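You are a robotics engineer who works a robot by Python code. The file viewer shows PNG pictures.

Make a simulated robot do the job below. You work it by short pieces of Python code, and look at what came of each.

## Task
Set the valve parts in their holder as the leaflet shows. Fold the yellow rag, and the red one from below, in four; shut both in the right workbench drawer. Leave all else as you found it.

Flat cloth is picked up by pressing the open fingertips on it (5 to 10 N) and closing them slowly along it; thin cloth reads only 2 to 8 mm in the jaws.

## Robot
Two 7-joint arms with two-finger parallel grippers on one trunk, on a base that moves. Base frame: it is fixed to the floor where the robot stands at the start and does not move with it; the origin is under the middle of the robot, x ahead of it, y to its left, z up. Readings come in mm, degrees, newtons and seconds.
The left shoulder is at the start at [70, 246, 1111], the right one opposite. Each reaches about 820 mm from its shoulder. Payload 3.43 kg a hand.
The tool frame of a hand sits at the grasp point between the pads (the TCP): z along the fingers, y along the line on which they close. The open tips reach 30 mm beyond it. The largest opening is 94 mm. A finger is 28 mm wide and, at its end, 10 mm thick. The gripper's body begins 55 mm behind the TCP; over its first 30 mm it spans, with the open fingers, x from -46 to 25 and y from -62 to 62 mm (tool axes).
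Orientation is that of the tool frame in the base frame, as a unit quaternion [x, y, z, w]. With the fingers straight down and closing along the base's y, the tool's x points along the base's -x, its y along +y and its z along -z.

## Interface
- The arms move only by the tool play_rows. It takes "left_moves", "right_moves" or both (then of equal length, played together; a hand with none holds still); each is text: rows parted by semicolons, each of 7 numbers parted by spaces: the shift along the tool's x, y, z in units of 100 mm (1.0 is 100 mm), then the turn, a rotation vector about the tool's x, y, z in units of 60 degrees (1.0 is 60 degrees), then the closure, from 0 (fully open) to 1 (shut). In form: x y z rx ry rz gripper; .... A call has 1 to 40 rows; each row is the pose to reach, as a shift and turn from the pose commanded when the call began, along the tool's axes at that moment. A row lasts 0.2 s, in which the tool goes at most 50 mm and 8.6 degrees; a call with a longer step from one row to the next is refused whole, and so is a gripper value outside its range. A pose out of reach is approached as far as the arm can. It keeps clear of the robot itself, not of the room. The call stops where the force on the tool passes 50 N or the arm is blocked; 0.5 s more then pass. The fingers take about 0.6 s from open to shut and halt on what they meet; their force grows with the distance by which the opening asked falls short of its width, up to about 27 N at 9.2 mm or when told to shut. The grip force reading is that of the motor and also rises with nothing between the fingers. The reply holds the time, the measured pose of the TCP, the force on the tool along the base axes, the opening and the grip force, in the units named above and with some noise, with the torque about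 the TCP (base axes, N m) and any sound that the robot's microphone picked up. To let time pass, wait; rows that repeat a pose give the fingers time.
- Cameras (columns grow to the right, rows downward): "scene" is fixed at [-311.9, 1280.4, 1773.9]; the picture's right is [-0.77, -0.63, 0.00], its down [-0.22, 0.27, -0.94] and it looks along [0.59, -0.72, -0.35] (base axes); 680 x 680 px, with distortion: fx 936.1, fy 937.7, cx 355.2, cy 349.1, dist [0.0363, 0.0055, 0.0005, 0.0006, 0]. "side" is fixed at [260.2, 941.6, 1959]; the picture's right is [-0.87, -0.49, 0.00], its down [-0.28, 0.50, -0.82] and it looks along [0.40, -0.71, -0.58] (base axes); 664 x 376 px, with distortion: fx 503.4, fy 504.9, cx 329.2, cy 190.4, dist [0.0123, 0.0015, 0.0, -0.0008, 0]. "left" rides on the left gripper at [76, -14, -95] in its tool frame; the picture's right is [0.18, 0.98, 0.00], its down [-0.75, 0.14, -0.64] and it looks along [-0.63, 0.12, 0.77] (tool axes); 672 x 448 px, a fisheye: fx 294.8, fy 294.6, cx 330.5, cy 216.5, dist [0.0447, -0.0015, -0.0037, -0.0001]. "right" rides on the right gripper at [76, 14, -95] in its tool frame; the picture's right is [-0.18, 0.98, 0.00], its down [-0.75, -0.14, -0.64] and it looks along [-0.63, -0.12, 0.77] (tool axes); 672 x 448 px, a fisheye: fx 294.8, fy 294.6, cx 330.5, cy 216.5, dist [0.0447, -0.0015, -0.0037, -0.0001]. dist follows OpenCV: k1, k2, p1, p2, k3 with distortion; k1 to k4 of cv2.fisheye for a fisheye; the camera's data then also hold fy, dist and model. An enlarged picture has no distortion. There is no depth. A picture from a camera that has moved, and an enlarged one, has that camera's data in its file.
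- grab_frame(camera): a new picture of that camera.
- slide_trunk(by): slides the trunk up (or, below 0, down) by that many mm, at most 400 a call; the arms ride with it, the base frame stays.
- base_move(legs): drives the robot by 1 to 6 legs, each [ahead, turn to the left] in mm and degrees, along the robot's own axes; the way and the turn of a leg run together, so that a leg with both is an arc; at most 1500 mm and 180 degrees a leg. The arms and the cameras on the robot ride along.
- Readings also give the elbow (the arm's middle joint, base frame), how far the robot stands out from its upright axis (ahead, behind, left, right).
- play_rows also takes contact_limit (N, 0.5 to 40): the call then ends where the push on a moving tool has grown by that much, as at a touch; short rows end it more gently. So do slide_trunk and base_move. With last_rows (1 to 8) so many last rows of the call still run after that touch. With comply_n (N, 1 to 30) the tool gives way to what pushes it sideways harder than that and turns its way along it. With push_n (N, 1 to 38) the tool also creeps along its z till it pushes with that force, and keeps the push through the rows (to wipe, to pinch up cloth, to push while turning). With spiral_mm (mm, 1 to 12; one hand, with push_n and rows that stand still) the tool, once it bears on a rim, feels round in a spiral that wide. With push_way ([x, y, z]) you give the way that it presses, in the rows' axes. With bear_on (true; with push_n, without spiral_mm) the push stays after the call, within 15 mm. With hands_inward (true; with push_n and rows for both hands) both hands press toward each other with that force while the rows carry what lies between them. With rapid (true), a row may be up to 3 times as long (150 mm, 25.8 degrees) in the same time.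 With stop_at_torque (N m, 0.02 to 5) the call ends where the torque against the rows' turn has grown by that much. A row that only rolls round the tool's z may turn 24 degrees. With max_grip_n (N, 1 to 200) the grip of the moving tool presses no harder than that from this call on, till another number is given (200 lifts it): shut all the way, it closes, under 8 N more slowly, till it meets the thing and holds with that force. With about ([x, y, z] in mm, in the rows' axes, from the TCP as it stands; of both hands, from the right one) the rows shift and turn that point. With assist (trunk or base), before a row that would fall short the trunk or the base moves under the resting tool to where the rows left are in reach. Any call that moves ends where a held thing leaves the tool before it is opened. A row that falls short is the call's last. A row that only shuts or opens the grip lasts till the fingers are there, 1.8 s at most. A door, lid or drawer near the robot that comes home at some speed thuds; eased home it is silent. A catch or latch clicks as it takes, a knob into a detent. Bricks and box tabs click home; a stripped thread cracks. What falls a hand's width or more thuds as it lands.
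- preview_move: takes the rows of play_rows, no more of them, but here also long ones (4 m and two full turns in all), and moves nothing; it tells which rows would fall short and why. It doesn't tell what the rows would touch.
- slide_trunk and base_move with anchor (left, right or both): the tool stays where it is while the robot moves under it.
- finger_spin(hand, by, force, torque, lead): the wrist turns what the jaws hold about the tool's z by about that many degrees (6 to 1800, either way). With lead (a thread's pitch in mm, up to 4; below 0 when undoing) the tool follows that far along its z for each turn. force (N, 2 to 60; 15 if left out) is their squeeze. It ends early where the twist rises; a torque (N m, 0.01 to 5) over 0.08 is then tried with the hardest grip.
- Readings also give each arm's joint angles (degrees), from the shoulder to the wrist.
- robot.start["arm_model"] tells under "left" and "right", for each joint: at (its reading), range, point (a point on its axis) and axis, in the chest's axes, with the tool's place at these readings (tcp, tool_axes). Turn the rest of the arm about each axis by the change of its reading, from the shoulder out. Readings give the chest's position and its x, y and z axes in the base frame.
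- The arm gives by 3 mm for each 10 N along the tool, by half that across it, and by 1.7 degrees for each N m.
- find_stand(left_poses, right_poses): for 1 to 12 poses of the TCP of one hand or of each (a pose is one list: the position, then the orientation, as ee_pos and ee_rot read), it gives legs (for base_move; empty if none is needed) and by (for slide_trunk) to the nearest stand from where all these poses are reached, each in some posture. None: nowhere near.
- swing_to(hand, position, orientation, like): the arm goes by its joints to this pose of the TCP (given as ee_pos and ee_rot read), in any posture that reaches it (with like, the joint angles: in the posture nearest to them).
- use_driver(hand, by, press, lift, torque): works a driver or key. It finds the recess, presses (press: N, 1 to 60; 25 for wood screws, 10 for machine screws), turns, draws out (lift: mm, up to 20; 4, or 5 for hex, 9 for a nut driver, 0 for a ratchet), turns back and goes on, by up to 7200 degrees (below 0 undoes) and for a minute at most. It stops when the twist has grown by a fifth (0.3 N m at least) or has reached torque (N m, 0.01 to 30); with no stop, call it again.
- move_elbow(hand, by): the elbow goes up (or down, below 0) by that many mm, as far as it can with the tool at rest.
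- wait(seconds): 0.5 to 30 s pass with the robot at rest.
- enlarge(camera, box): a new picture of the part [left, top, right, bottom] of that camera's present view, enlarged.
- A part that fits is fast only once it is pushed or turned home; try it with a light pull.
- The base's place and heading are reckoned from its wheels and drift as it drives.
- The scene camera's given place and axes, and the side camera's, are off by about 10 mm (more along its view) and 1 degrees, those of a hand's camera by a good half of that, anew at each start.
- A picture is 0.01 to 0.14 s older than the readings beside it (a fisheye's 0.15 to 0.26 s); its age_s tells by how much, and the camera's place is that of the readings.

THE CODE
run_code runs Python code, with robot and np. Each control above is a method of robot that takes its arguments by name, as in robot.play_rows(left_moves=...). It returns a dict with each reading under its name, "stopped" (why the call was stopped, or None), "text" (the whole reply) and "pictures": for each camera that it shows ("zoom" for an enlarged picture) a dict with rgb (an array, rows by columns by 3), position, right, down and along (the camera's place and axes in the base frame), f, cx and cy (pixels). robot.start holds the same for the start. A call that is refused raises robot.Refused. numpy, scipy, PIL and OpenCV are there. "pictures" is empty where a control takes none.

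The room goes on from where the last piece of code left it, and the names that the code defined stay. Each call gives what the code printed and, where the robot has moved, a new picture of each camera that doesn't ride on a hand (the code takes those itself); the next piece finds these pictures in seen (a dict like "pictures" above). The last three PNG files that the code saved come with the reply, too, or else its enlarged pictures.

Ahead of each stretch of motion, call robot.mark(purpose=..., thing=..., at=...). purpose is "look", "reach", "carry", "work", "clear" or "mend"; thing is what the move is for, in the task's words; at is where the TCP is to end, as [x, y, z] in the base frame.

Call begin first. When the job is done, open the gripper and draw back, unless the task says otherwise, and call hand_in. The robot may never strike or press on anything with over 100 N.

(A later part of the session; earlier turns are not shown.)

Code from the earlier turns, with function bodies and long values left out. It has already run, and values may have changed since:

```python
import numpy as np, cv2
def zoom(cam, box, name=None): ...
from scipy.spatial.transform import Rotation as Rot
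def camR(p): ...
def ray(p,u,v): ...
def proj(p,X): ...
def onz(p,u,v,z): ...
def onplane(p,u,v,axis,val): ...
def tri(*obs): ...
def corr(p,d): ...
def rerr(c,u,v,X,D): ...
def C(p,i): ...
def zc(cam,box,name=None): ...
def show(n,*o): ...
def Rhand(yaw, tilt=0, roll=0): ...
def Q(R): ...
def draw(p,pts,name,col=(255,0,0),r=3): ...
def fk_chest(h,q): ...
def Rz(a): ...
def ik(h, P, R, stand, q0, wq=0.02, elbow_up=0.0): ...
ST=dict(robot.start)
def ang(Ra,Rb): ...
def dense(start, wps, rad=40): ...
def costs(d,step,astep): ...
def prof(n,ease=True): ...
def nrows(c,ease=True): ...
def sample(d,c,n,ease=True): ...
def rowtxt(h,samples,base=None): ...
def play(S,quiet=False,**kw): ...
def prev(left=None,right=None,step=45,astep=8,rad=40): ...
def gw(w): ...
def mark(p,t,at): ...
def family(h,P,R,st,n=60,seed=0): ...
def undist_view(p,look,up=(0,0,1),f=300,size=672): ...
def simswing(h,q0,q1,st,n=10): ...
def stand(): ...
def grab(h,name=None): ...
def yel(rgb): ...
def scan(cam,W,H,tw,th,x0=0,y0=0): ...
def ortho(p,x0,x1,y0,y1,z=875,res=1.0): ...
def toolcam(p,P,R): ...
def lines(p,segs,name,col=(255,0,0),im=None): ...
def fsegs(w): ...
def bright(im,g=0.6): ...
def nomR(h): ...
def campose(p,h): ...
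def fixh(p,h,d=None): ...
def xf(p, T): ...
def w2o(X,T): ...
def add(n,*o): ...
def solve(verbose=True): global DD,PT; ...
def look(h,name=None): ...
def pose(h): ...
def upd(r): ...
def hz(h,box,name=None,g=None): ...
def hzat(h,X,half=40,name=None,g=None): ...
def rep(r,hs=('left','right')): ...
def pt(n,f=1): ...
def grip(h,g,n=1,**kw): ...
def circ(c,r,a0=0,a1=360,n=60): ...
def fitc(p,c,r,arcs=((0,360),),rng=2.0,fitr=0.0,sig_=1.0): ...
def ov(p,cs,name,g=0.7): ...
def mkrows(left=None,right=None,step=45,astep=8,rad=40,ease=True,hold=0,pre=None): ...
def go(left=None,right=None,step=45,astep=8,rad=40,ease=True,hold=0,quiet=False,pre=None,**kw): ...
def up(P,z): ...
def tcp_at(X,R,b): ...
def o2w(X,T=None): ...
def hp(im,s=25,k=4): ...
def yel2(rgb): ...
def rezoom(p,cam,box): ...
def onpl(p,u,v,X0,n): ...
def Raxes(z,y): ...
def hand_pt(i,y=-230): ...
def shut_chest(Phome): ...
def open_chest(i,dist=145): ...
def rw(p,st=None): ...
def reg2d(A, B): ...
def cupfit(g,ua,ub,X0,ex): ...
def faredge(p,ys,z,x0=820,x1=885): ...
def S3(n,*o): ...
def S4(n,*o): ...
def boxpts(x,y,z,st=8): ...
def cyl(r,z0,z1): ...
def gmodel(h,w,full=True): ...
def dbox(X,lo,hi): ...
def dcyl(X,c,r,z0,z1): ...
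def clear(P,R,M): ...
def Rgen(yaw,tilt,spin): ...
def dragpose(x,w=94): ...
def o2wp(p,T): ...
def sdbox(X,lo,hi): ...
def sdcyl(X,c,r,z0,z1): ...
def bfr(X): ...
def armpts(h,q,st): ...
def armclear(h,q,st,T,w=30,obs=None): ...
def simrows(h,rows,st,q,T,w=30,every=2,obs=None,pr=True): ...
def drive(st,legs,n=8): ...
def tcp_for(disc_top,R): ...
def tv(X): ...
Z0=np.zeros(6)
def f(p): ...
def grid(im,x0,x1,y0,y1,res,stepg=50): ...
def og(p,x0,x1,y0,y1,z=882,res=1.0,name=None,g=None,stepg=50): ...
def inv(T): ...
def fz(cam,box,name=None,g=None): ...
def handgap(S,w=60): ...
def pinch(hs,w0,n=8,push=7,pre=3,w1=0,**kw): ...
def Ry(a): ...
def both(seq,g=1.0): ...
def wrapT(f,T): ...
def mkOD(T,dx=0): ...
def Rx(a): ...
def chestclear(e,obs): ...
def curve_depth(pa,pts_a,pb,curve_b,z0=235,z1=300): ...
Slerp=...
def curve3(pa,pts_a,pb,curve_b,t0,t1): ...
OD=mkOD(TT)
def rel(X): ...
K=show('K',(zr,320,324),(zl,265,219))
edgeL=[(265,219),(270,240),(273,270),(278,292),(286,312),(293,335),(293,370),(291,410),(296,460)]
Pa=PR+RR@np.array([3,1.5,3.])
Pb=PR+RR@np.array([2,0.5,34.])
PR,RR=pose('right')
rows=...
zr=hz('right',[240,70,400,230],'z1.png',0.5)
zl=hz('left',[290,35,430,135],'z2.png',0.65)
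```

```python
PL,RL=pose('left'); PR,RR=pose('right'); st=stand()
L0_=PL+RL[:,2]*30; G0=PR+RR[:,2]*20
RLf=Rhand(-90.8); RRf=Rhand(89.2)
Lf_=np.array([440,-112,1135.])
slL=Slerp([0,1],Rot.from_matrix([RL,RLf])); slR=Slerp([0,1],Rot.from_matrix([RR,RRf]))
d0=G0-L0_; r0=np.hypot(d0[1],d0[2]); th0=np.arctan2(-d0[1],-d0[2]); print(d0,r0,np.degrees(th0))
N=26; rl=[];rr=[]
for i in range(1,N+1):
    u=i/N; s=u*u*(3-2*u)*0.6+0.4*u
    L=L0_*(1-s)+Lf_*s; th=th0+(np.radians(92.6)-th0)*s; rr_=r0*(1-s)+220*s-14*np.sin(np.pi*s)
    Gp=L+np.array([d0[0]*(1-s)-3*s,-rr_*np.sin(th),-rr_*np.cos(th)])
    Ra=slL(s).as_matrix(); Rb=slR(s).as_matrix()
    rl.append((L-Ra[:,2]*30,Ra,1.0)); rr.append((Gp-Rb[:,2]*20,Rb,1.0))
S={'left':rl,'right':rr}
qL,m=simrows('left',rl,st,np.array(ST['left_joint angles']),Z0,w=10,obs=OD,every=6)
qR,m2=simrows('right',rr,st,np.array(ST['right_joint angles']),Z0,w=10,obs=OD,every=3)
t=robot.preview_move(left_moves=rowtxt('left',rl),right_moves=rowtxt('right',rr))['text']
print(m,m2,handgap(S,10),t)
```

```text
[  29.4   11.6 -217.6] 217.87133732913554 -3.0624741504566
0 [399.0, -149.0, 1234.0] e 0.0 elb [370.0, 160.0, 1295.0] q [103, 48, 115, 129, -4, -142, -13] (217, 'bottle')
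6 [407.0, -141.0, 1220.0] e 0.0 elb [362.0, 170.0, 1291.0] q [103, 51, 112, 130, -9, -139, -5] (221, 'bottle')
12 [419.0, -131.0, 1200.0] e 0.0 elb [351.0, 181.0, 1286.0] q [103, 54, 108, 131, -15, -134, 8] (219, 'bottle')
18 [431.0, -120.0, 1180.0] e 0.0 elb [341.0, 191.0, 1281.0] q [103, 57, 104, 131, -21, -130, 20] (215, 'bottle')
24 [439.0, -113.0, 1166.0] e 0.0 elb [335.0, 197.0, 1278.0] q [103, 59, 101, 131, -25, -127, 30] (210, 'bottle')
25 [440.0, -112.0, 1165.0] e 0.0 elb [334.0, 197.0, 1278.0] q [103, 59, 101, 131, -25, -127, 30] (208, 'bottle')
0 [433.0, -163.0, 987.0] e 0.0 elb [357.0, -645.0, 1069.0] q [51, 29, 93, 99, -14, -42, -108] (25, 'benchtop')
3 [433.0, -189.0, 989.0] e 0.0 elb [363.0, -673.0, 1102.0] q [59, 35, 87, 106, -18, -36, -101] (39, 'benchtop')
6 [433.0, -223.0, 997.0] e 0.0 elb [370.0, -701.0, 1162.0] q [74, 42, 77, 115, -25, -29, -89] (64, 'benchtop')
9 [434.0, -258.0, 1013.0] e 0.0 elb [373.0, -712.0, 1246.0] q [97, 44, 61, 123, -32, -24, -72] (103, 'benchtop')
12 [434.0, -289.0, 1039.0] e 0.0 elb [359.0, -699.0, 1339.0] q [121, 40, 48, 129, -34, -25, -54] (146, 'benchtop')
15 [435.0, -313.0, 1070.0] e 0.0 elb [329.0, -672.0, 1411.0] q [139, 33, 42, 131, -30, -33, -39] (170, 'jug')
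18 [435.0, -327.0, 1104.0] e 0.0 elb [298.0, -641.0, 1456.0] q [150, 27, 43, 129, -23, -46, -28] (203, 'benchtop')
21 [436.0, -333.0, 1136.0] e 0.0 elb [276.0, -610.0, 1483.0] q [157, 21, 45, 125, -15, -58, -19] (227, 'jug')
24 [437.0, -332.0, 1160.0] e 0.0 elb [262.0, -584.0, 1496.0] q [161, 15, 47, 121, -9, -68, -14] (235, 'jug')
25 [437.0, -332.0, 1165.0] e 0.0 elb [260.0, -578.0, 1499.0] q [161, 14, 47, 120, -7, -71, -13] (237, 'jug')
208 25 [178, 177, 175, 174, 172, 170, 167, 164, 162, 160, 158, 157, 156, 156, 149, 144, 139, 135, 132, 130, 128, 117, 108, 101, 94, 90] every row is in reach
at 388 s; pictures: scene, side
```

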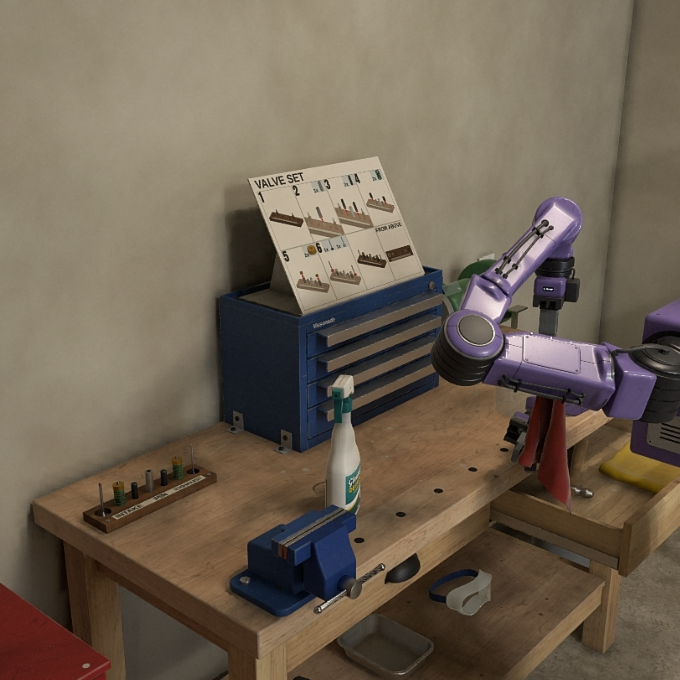

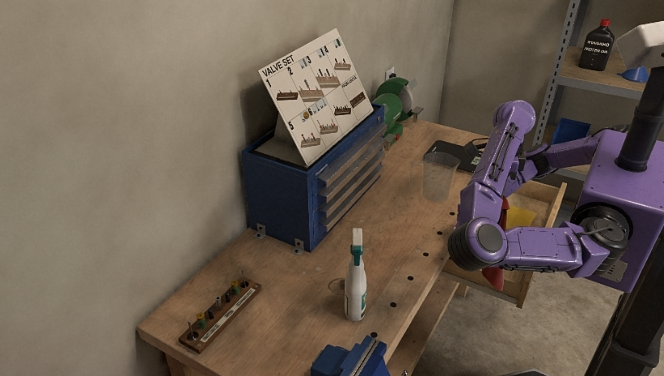

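```python
def spread(b,yb,N=24):
    rl=[];rr=[]
    for i in range(1,N+1):
        u=i/N; s=u*u*(3-2*u)*0.6+0.4*u
        L=L0_*(1-s)+Lf_*s; th=th0+(np.radians(92.6)-th0)*s; rr_=r0*(1-s)+220*s-16*np.sin(np.pi*s)
        Gp=L+np.array([d0[0]*(1-s)-3*s,-rr_*np.sin(th),-rr_*np.cos(th)])
        Ra=slL(s).as_matrix(); Rb=Rz(yb*np.sin(np.pi*s))@Ry(b*np.sin(np.pi*s))@slR(s).as_matrix()
        rl.append((L-Ra[:,2]*30,Ra,1.0)); rr.append((Gp-Rb[:,2]*20,Rb,1.0))
    return {'left':rl,'right':rr}
for b,yb in ((20,0),(20,15),(30,10),(35,20),(40,0)):
    S=spread(b,yb)
    qR,m2=simrows('right',S['right'],st,np.array(ST['right_joint angles']),Z0,w=10,obs=OD,pr=False)
    print(b,yb,m2,np.round(qR),np.round(ik('right',*S['right'][-1][:2],st,qR)[2][3]),max(np.degrees(Rot.from_matrix(a[1].T@b_[1]).magnitude()) for a,b_ in zip(S['right'],S['right'][1:])))
```

```text
20 0 26 [152.  21.  55. 120. -17. -77.  -1.] [ 293. -611. 1473.] 5.152378197420317
20 15 24 [147.  25.  60. 120. -21. -82.   5.] [ 311. -626. 1455.] 5.3270283334419055
30 10 26 [146.  25.  60. 120. -21. -82.   6.] [ 314. -629. 1452.] 5.699390593226367
35 20 25 [143.  27.  63. 120. -23. -85.   9.] [ 322. -635. 1442.] 6.435560165992396
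40 0 28 [146.  25.  61. 120. -21. -83.   6.] [ 314. -629. 1451.] 6.3323076823038695
at 388 s; pictures: none, as the robot has not moved
```

```python
S=spread(20,0,22)
t=robot.preview_move(left_moves=rowtxt('left',S['left']),right_moves=rowtxt('right',S['right']))['text']; print(t)
if t.startswith('every'):
    mark('work','red rag',S['right'][-1][0])
    r=play(S)
    pL=look('left','L.png'); pR=look('right','R.png')
    zs=fz('scene',[480,340,620,530],'z3.png',0.6)
```

```text
every row is in reach
t 396.1 stopped: None
  left [440.5, -112.2, 1165.57] z [-0.002, 0.0, -1.0] w 2.5 gf 17.1 F [-1.7, 0.7, -1.8] M [-0.13, -0.27, -0.06] elb [333.0, 197.0, 1281.0] q [ 104.   59.   99.  131.  -25. -126.   29.]
  right [436.06, -330.68, 1164.68] z [0.007, -0.003, -1.0] w 5.6 gf 25.8 F [0.8, 4.4, -4.3] M [-0.71, -0.75, 0.07] elb [292.0, -610.0, 1474.0] q [153.  21.  54. 120. -17. -77.  -2.]
  | left joints allow a turn about the tool's z of: [230.0, -180.0]
  | right joints allow a turn about the tool's z of: [190.0, -250.0]
  chest [85.8, -278.1, 1234.3]
at 397 s; pictures: scene, side, L.png, R.png, z3.png
```

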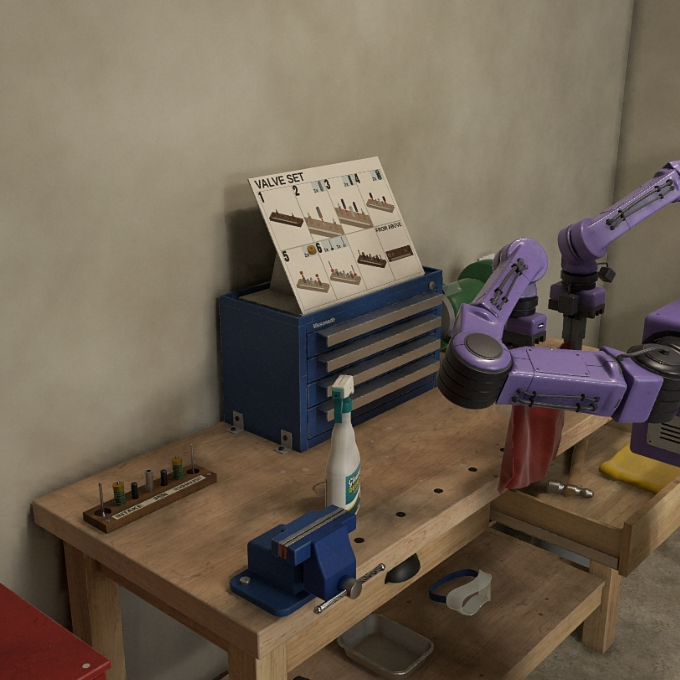

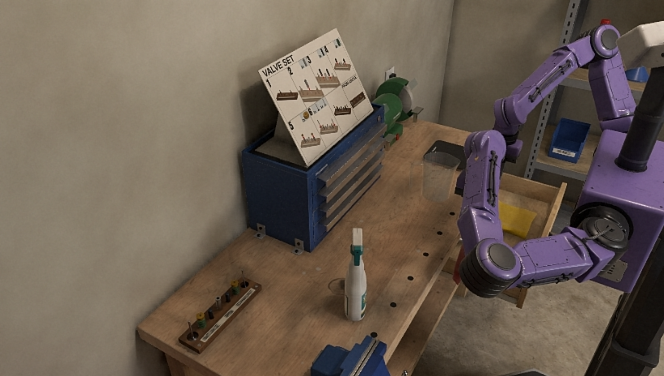

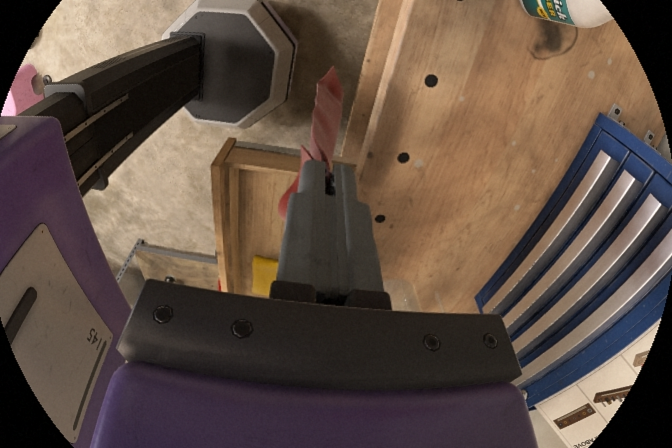

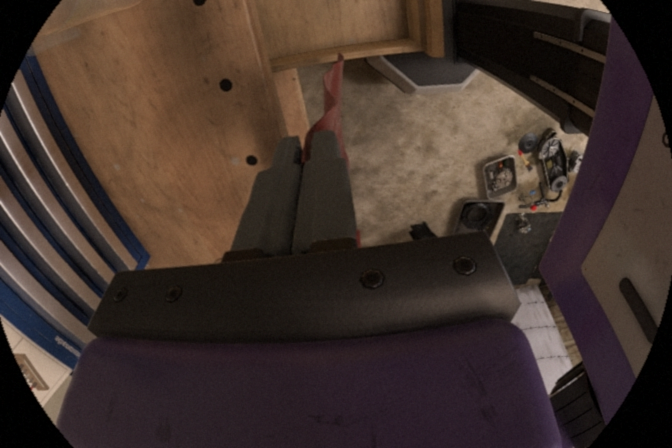

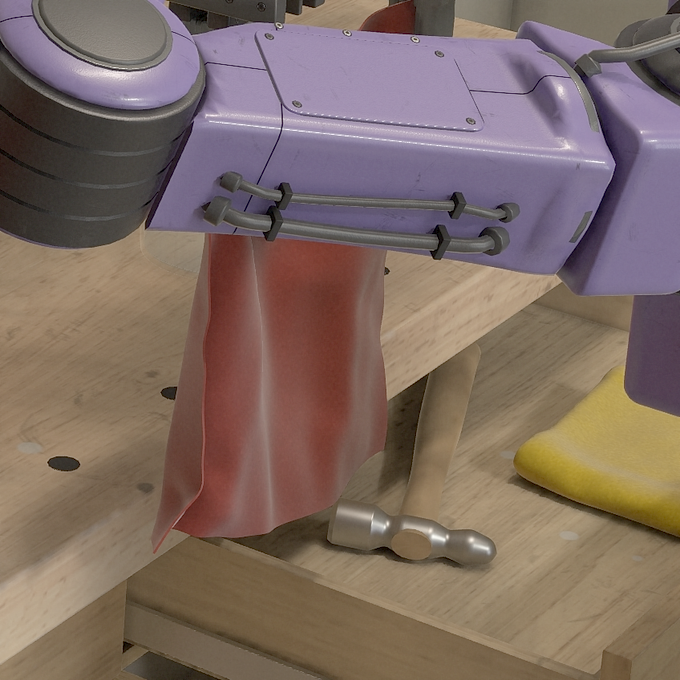

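```python
zl=hz('left',[250,55,410,230],'z1.png',0.6)
zr=hz('right',[250,45,410,260],'z2.png',0.55)
Dl=show('low left',(zs,154,552),(pL,333,66)); Dr=show('low right',(zs,385,450),(pR,340,54))
zt=fz('scene',[500,300,620,380],'z3.png',0.6)
```

```text
low left [445.3 -95.2 914.9] [0. 0.]
low right [ 425.1 -333.5  885.9] [9. 9.]
at 402 s; pictures: z1.png, z2.png, z3.png
```

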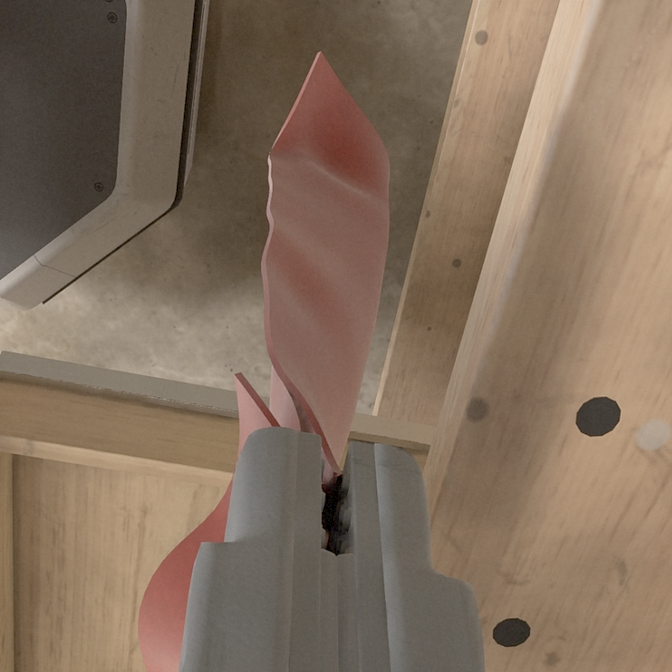

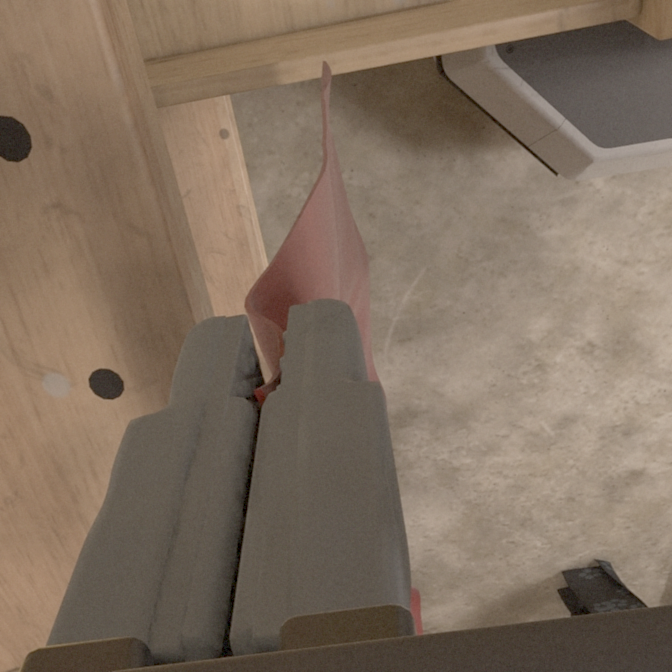

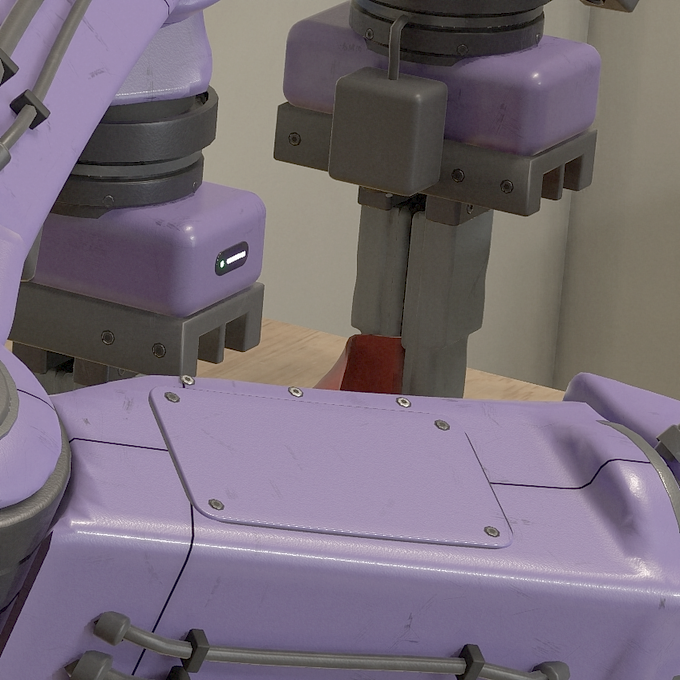

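```python
PL,RL=pose('left'); PR,RR=pose('right'); st=stand()
yL,yR=-105,-334
def tipw(h,x,z,lean=0,g=1.0,stp=22):
    R_=Ry(lean)@(RLf if h=='left' else RRf); y=yL if h=='left' else yR
    return (np.array([x+(y+220)*0.013,y,z],float)-R_[:,2]*30,R_,g,stp)
pathA=[(470,1092,0),(560,1084,0),(660,1036,3),(714,990,5)]
wl=[tipw('left',x,z-19,l) for x,z,l in pathA]; wr=[tipw('right',x,z,l) for x,z,l in pathA]
S=mkrows(left=wl,right=wr,rad=40)
qL,m=simrows('left',S['left'],st,np.array(ST['left_joint angles']),Z0,w=10,obs=OD,every=4)
qR,m2=simrows('right',S['right'],st,np.array(ST['right_joint angles']),Z0,w=10,obs=OD,every=4)
t=robot.preview_move(left_moves=rowtxt('left',S['left']),right_moves=rowtxt('right',S['right']))['text']
print(m,m2,min(handgap(S,10)),t,[round(np.linalg.norm(a[0]-b[0])) for a,b in zip(S['left'],S['right'])])
```

```text
0 [445.0, -111.0, 1157.0] e 0.0 elb [333.0, 198.0, 1276.0] q [102, 60, 99, 131, -27, -126, 28] (202, 'bottle')
4 [500.0, -105.0, 1101.0] e 0.0 elb [347.0, 190.0, 1243.0] q [92, 57, 98, 123, -43, -121, 18] (141, 'bottle')
8 [585.0, -105.0, 1083.0] e 0.0 elb [382.0, 157.0, 1230.0] q [88, 48, 99, 104, -48, -121, 8] (78, 'bottle')
12 [663.0, -105.0, 1044.0] e 0.0 elb [415.0, 107.0, 1209.0] q [83, 36, 100, 80, -54, -120, -5] (58, 'bottle')
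16 [718.0, -105.0, 1001.0] e 0.0 elb [437.0, 50.0, 1192.0] q [80, 24, 101, 56, -60, -117, -19] (40, 'bottle')
0 [442.0, -332.0, 1158.0] e 0.0 elb [297.0, -609.0, 1471.0] q [151, 21, 54, 119, -18, -76, -2] (230, 'jug')
4 [507.0, -334.0, 1119.0] e 0.0 elb [340.0, -592.0, 1445.0] q [142, 17, 50, 109, -24, -73, -8] (172, 'jug')
8 [588.0, -334.0, 1100.0] e 0.0 elb [381.0, -568.0, 1407.0] q [131, 12, 48, 90, -23, -79, -15] (128, 'jug')
12 [663.0, -334.0, 1061.0] e 0.0 elb [419.0, -532.0, 1345.0] q [116, 4, 48, 65, -20, -86, -23] (110, 'jug')
16 [715.0, -334.0, 1020.0] e 0.0 elb [436.0, -481.0, 1267.0] q [101, -6, 48, 35, -16, -97, -30] (58, 'toolchest')
40 58 91 every row is in reach [221, 224, 226, 229, 230, 230, 230, 230, 230, 230, 230, 230, 230, 230, 230, 230, 230]
at 405 s; pictures: scene, side
```

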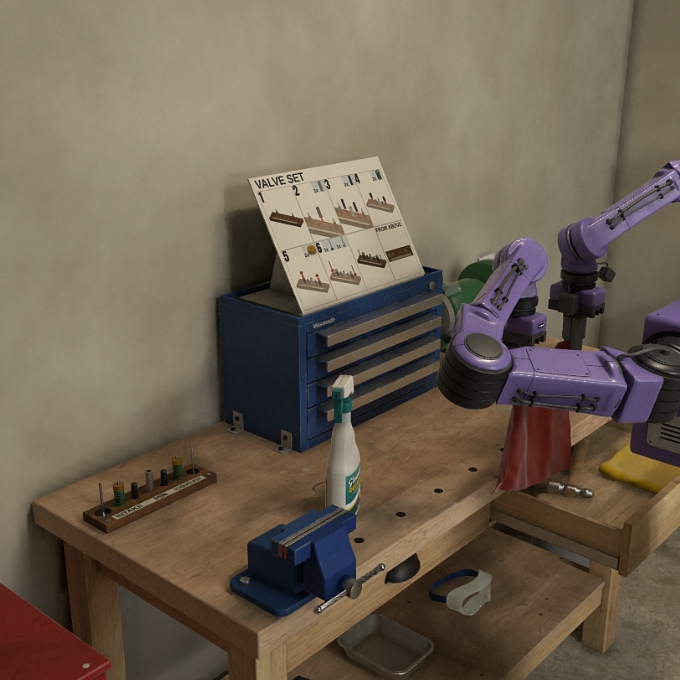

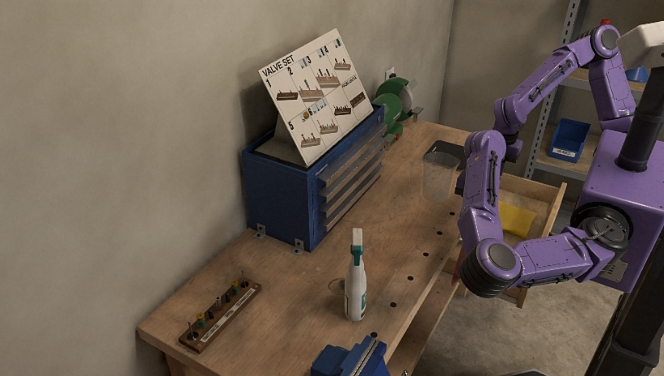

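```python
yL,yR=-118,-347
pathA=[(472,1088,0),(560,1082,0),(660,1035,0),(712,990,0)]
wl=[tipw('left',x,z-19,l,stp=20) for x,z,l in pathA]; wr=[tipw('right',x,z,l,stp=20) for x,z,l in pathA]
S=mkrows(left=wl,right=wr,rad=30)
qR,m2=simrows('right',S['right'],st,np.array(ST['right_joint angles']),Z0,w=10,obs=OD,pr=False); print(m2,np.round(qR))
mark('work','red rag',wr[-1][0])
r=play(S)
pL=look('left','L.png'); pR=look('right','R.png')
zs=fz('scene',[360,390,540,520],'z3.png',0.7)
```

```text
75 [107.   1.  47.  51. -24. -84. -30.]
t 409.3 stopped: None
  left [712.98, -116.85, 1001.41] z [0.006, -0.0, -1.0] w 2.5 gf 16.3 F [-2.0, 0.7, -1.5] M [-0.09, -0.3, -0.06] elb [431.0, 66.0, 1187.0] q [  79.   27.  102.   65.  -66. -112.  -17.]
  right [710.14, -347.05, 1019.5] z [0.001, 0.002, -1.0] w 5.7 gf 25.8 F [-8.0, 5.6, 1.3] M [-0.83, -0.92, 0.07] elb [433.0, -513.0, 1300.0] q [107.   0.  46.  51. -23. -84. -30.]
  | left joints allow a turn about the tool's z of: [160.0, -200.0]
  | right joints allow a turn about the tool's z of: [220.0, -150.0]
  chest [85.7, -277.6, 1233.5]
at 411 s; pictures: scene, side, L.png, R.png, z3.png
```

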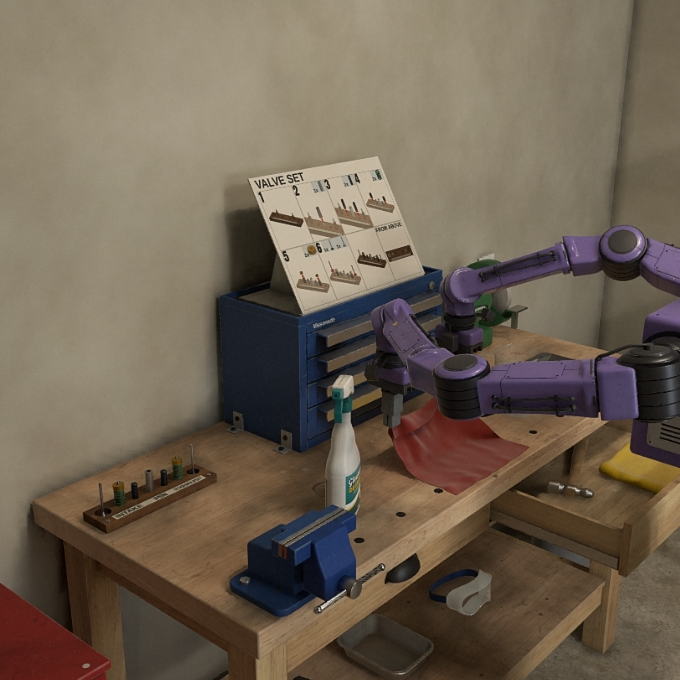

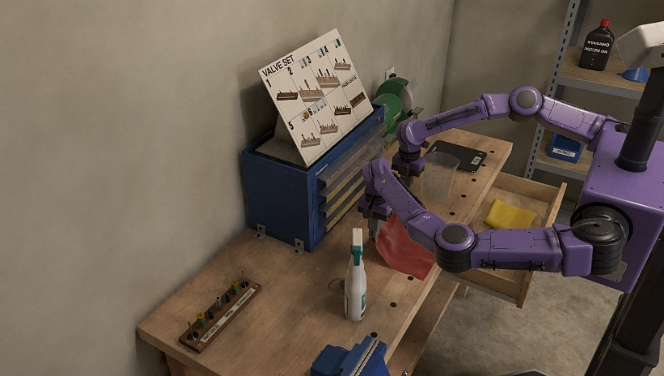

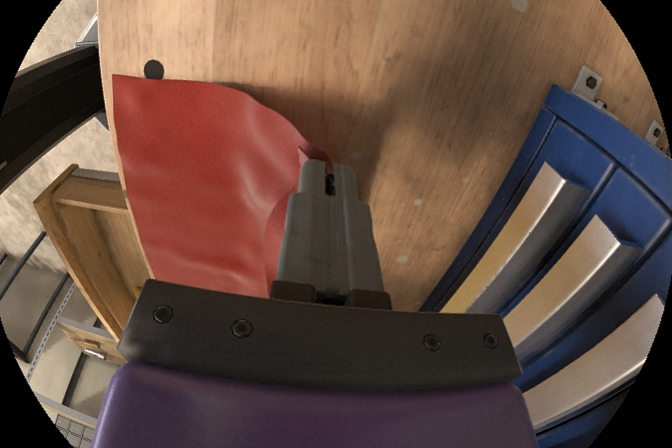

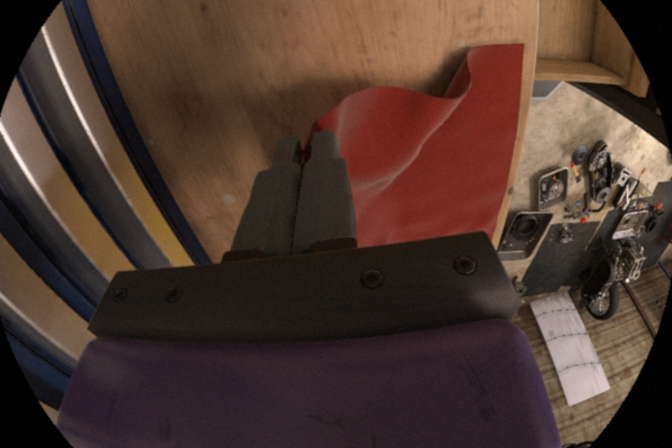

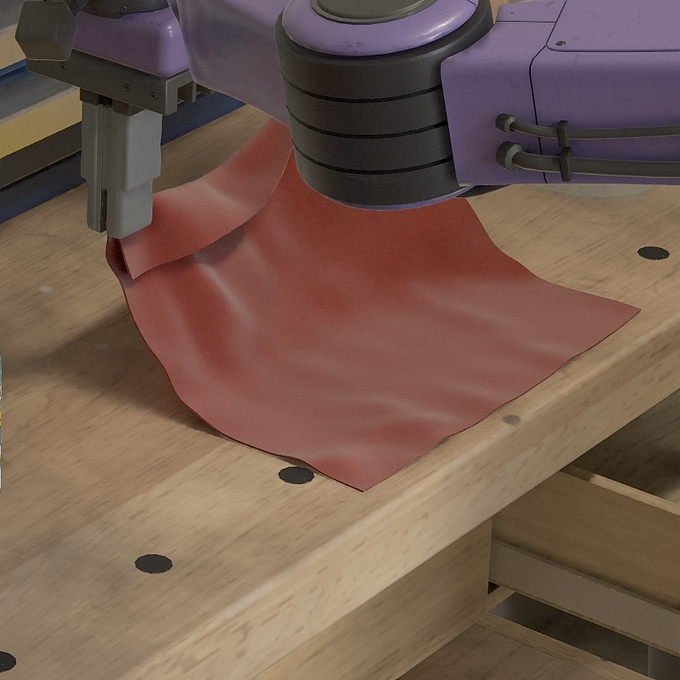

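```python
FLr=onz(pL,113,75,879.5); FRr=onz(pR,524,43,879.5); print(FLr,FRr,np.linalg.norm(FLr-FRr))
print(onz(zs,363,490,879.5),onz(zs,641,309,879.5))
zl=hz('left',[235,110,375,300],'z1.png',0.7)
zr=hz('right',[290,20,540,230],'z2.png',0.6)
og(pL,490,740,-420,-60,z=880,res=0.5,name='o1.png',g=0.8)
print('bench edge',onz(pL,104,75,878.3),onz(pR,537,43,878.3))
```

```text
[537.3 -96.  879.5] [ 533.5 -373.6  879.5] 277.63727556393906
[538.6 -97.8 879.5] [ 535.8 -377.7  879.5]
bench edge [526.8 -96.2 878.3] [ 519.  -373.8  878.3]
at 414 s; pictures: z1.png, z2.png, o1.png
```

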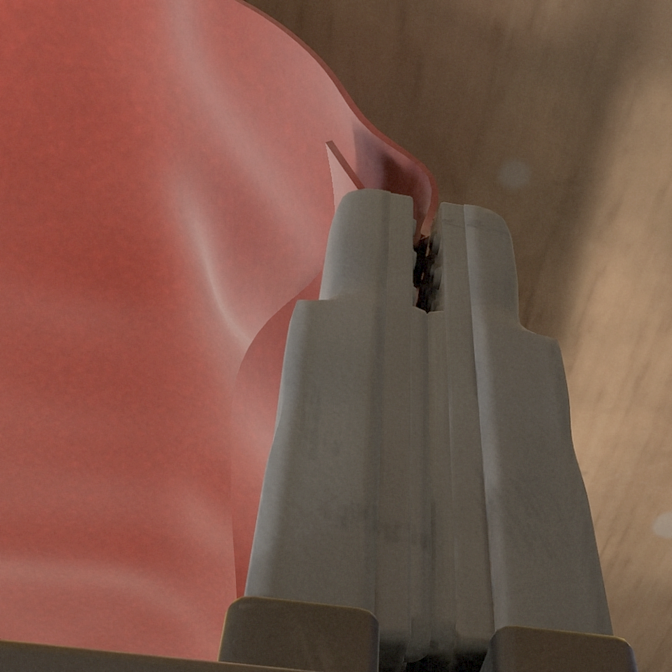

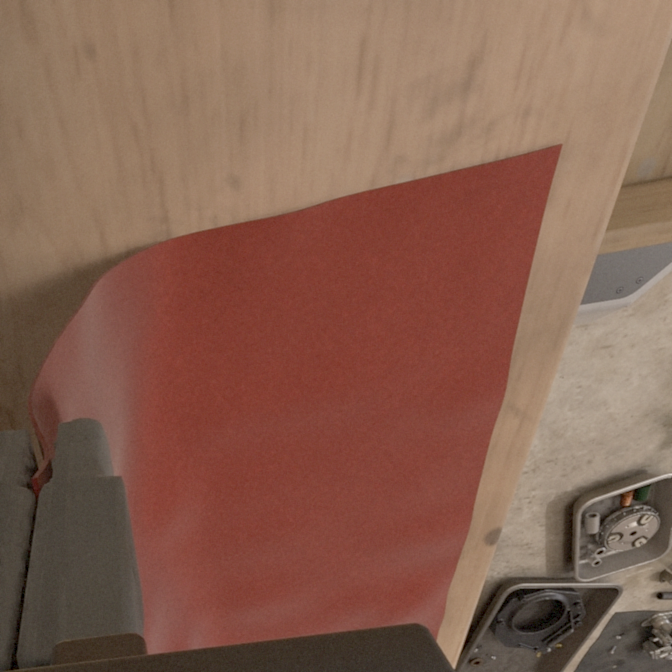

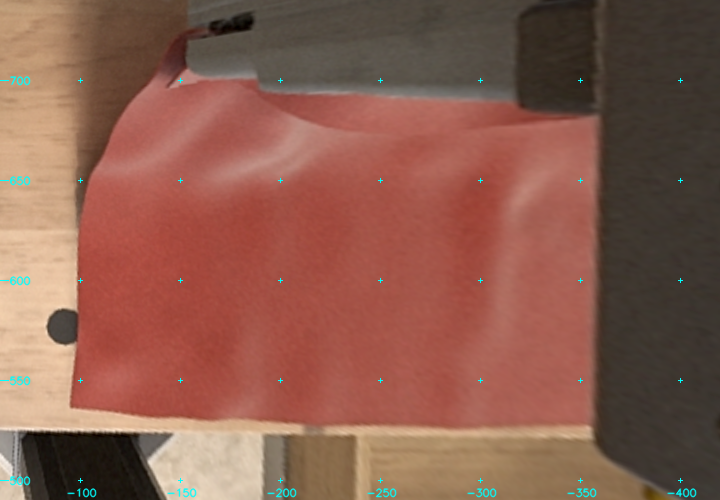

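```python
def tipw(h,x,y,z,lean=0,g=1.0,stp=16):
    R_=Ry(lean)@(RLf if h=='left' else RRf)
    return (np.array([x,y,z],float)-R_[:,2]*30,R_,g,stp)
wl=[tipw('left',672,-108,972,0),tipw('left',625,-107,945,3),tipw('left',586,-107,918,6)]
wr=[tipw('right',668,-358,998,-5),tipw('right',605,-359,950,-20),tipw('right',560,-359,915,-32)]
S=mkrows(left=wl,right=wr,rad=25)
qL,m=simrows('left',S['left'],st,np.array(ST['left_joint angles']),Z0,w=10,obs=OD,every=4)
qR,m2=simrows('right',S['right'],st,np.array(ST['right_joint angles']),Z0,w=10,obs=OD,every=3)
print([round(np.linalg.norm(a[0]+a[1][:,2]*25-b[0]-b[1][:,2]*25)) for a,b in zip(S['left'],S['right'])])
t=robot.preview_move(left_moves=rowtxt('left',S['left']),right_moves=rowtxt('right',S['right']))['text']; print(m,m2,t)
if t.startswith('every') and min(m,m2)>20:
    mark('work','red rag',wr[-1][0])
    r=play(S)
    time_=__import__('time'); time_.sleep(1.0)
    pL=look('left','L.png'); pR=look('right','R.png')
    zs=fz('scene',[390,410,540,510],'z3.png',0.7)
```

```text
0 [709.0, -116.0, 1001.0] e 0.0 elb [429.0, 71.0, 1187.0] q [79, 28, 102, 67, -66, -112, -16] (44, 'bottle')
4 [667.0, -109.0, 997.0] e 0.0 elb [411.0, 107.0, 1185.0] q [77, 36, 101, 81, -64, -112, -9] (46, 'bottle')
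8 [628.0, -107.0, 975.0] e 0.0 elb [397.0, 127.0, 1177.0] q [75, 41, 99, 89, -63, -111, -6] (44, 'bottle')
12 [593.0, -107.0, 950.0] e 0.0 elb [386.0, 140.0, 1168.0] q [72, 44, 98, 95, -64, -109, -3] (41, 'benchtop')
13 [589.0, -107.0, 948.0] e 0.0 elb [384.0, 141.0, 1167.0] q [72, 44, 97, 96, -64, -109, -3] (38, 'benchtop')
0 [704.0, -349.0, 1021.0] e 0.0 elb [431.0, -521.0, 1310.0] q [109, 2, 46, 55, -24, -81, -30] (82, 'toolchest')
3 [662.0, -357.0, 1022.0] e 0.0 elb [413.0, -554.0, 1356.0] q [119, 8, 43, 78, -34, -67, -24] (83, 'jug')
6 [622.0, -359.0, 998.0] e 0.0 elb [395.0, -552.0, 1389.0] q [127, 8, 36, 97, -50, -47, -13] (62, 'jug')
9 [584.0, -359.0, 970.0] e 0.0 elb [374.0, -500.0, 1418.0] q [135, -4, 27, 110, -74, -28, 11] (58, 'benchtop')
12 [549.0, -359.0, 944.0] e 0.0 elb [385.0, -502.0, 1404.0] q [131, -3, 30, 120, -110, -38, 53] (32, 'benchtop')
13 [544.0, -359.0, 940.0] e 0.0 elb [388.0, -503.0, 1400.0] q [130, -3, 30, 121, -113, -41, 57] (29, 'benchtop')
[233, 238, 244, 249, 251, 252, 252, 252, 253, 253, 253, 253, 254, 254]
38 29 every row is in reach
t 420.3 stopped: None
  left [588.92, -107.86, 949.04] z [-0.105, 0.001, -0.994] w 2.5 gf 16.1 F [-1.7, 1.4, -1.3] M [-0.2, -0.25, -0.02] elb [384.0, 140.0, 1163.0] q [  71.   44.   99.   96.  -63. -111.   -2.]
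  right [545.06, -359.05, 940.41] z [0.529, -0.003, -0.849] w 5.7 gf 26.1 F [-6.9, 4.2, 0.5] M [-0.4, -0.71, -0.17] elb [380.0, -483.0, 1406.0] q [ 132.   -7.   28.  120. -114.  -37.   59.]
  | left joints allow a turn about the tool's z of: [180.0, -180.0]
  | right joints allow a turn about the tool's z of: [130.0, -30.0]
  chest [86.0, -277.7, 1233.2]
at 421 s; pictures: scene, side, L.png, R.png, z3.png
```

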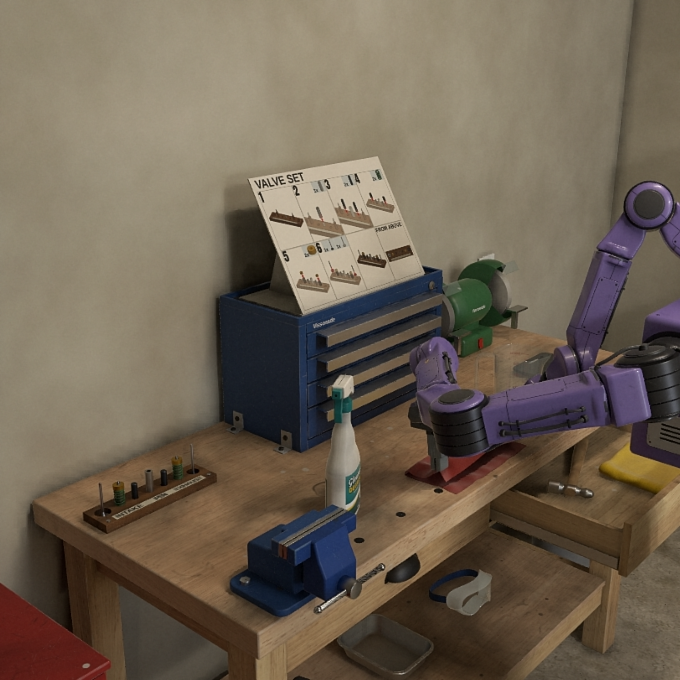

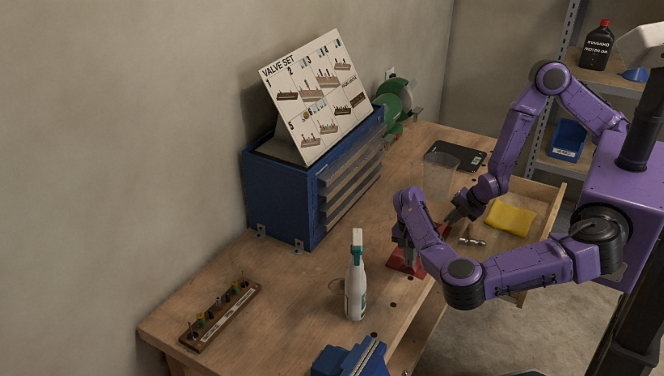

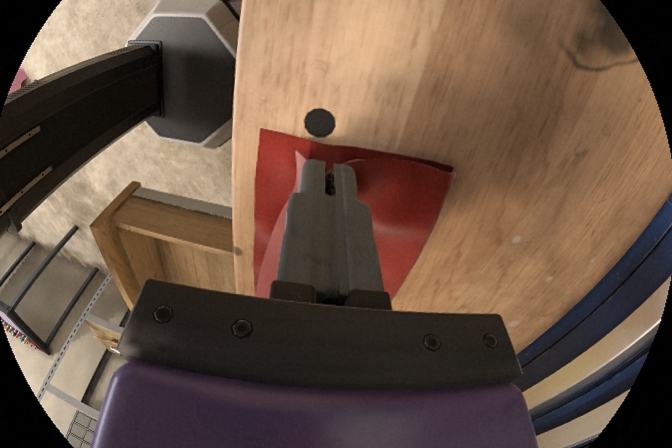

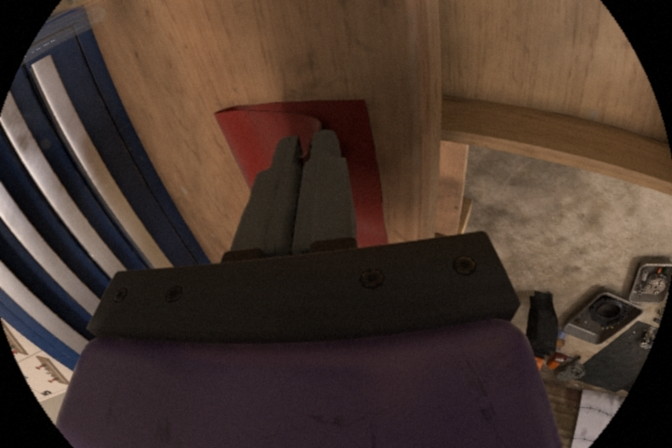

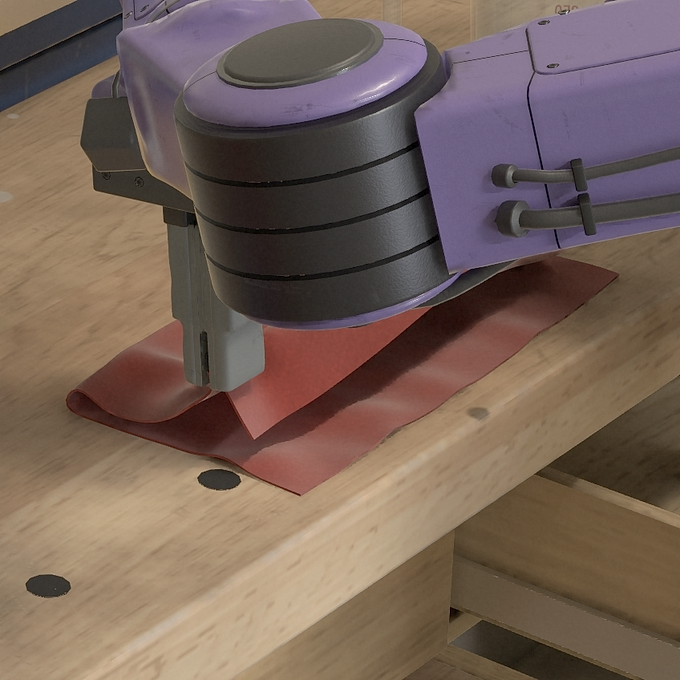

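```python
FLr=onz(pL,261,128,879.5); FRr=onz(pR,365,99,879.5); print(FLr,FRr,onz(zs,301,494,879.5),onz(zs,619,273,879.5))
print('crease',onz(pL,455,170,885),onz(pR,215,112,885))
show('C',(pL,294,150),(zs,254,439))
zr=hz('right',[200,70,400,200],'z2.png',0.55)
zl=hz('left',[240,110,470,260],'z1.png',0.7)
```

```text
[ 541.  -101.8  879.5] [ 547.2 -377.1  879.5] [ 539.7 -100.7  879.5] [ 544.8 -380.1  879.5]
crease [661.9 -98.3 885. ] [ 674.3 -371.   885. ]
C [ 565.7 -103.   896.4] [0.6 0.6]
at 421 s; pictures: z2.png, z1.png
```

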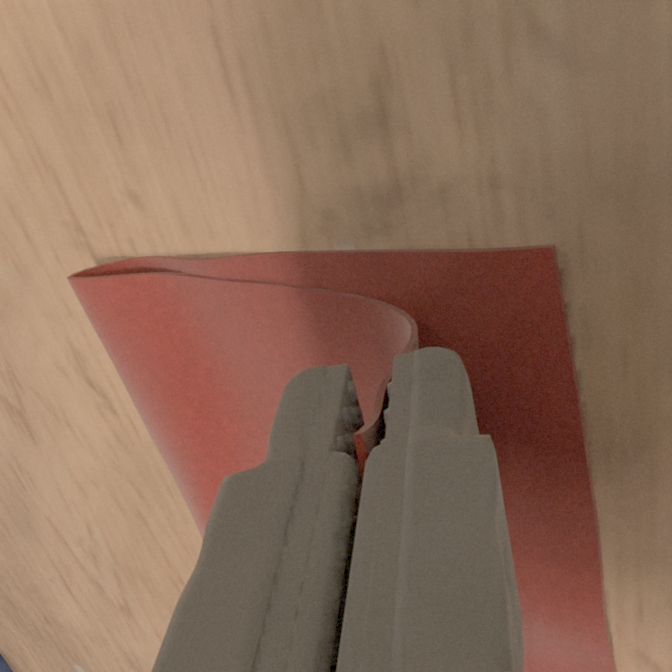

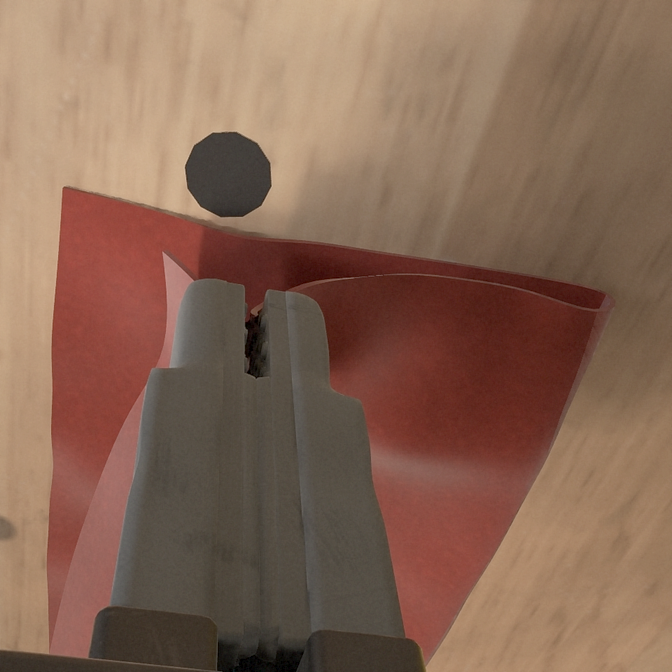

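```python
wl=[tipw('left',587,-108,905,6,stp=7),tipw('left',595,-109,892,4,stp=7)]
wr=[tipw('right',564,-360,903,-34,stp=7),tipw('right',568,-361,894,-36,stp=7)]
r=go(left=wl,right=wr,rad=5)
pL=look('left'); pR=look('right')
zs=fz('scene',[390,410,540,510],'z3.png',0.7)
zr=hz('right',[180,70,400,200],'z2.png',0.55)
zl=hz('left',[220,110,490,280],'z1.png',0.7)
```

```text
t 422.3 stopped: None
  left [596.85, -108.91, 921.71] z [-0.072, -0.001, -0.997] w 2.5 gf 16.8 F [-1.7, 1.1, -1.2] M [-0.19, -0.29, -0.01] elb [384.0, 136.0, 1152.0] q [  68.   42.   98.   93.  -70. -105.   -6.]
  right [550.0, -360.58, 918.77] z [0.59, 0.002, -0.808] w 5.7 gf 26.2 F [-6.8, 4.4, 0.6] M [-0.4, -0.66, -0.22] elb [398.0, -487.0, 1381.0] q [ 126.   -6.   28.  119. -122.  -45.   69.]
  | left joints allow a turn about the tool's z of: [170.0, -180.0]
  | right joints allow a turn about the tool's z of: [190.0, -30.0]
  chest [85.9, -277.7, 1233.2]
at 422 s; pictures: scene, side, z3.png, z2.png, z1.png
```

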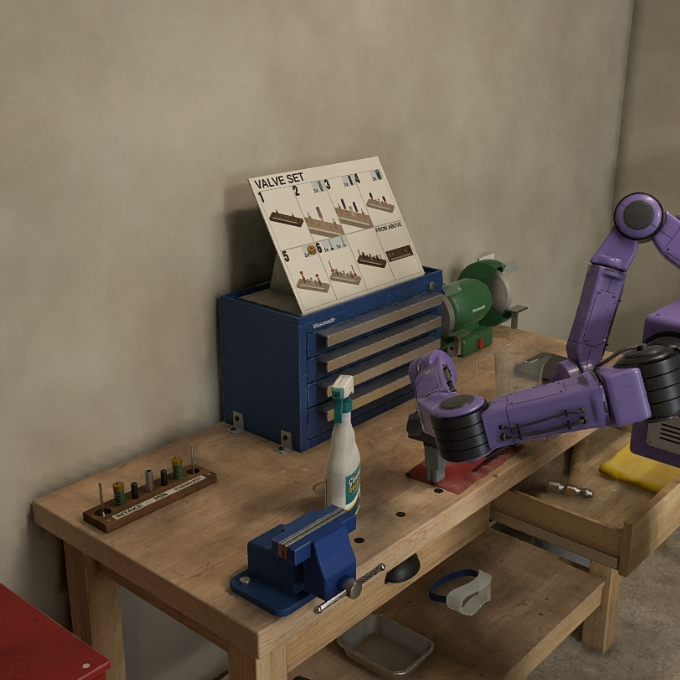

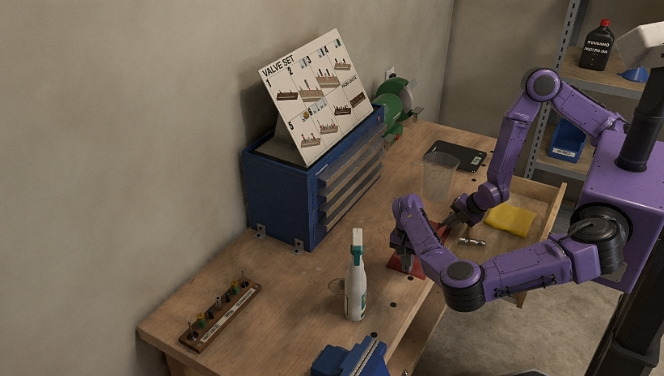

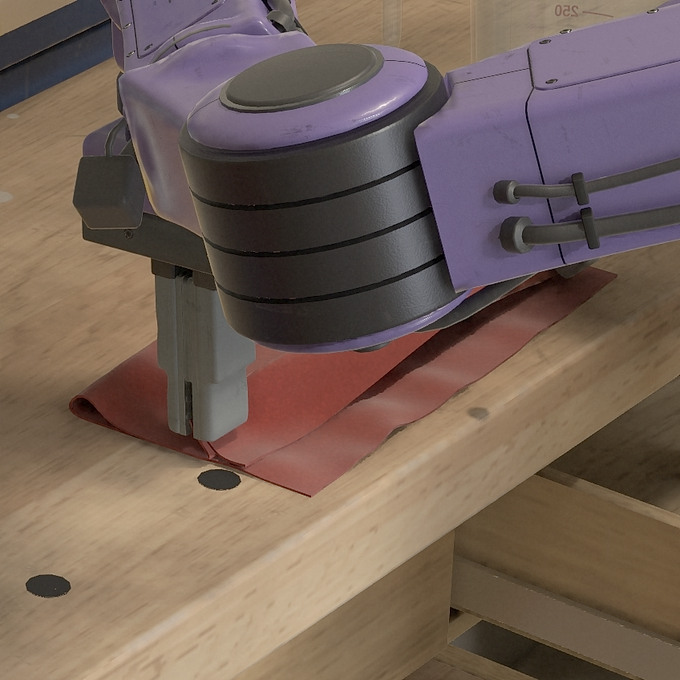

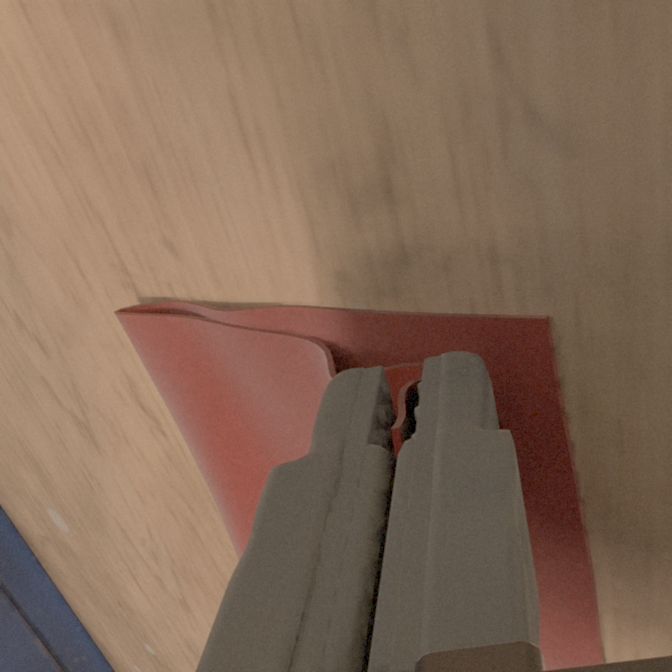

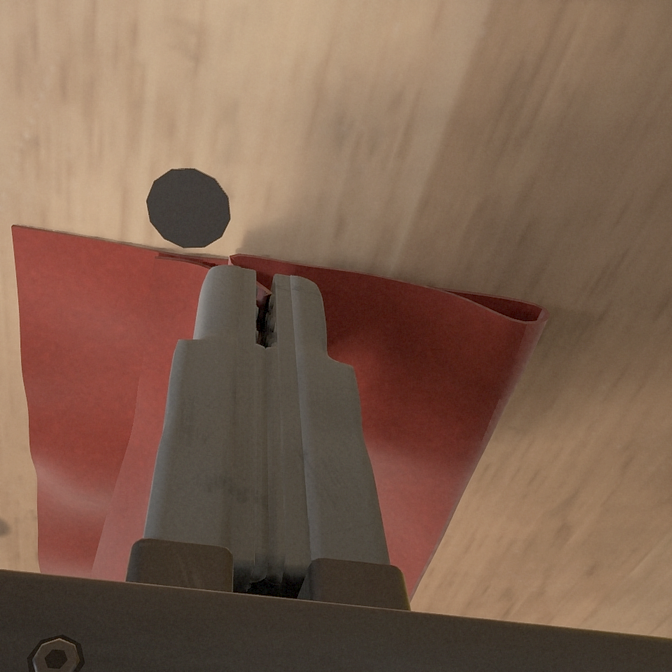

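```python
print('lower L',onz(zl,12,226,879.5),'C',onz(zl,155,253,882),'bulge',onz(zl,231,256,882),'crease',onz(zl,548,313,885))
print('lower R',onz(zr,551,318,879.5),'crease',onz(zr,114,313,885),'bump',onz(zr,325,345,890))
PL,RL=pose('left'); PR,RR=pose('right'); print(PL+RL[:,2]*30,PR+RR[:,2]*30)
z=fz('scene',[412,462,462,497],'z3.png',0.6)
```

```text
lower L [ 537.  -103.6  879.5] C [ 570.  -101.8  882. ] bulge [586.9 -98.8 882. ] crease [659.2 -95.7 885. ]
lower R [ 546.8 -377.2  879.5] crease [ 677.3 -369.8  885. ] bump [ 592.1 -372.5  890. ]
[ 594.7 -109.   891.8] [ 567.7 -360.5  894.5]
at 422 s; pictures: z3.png
```

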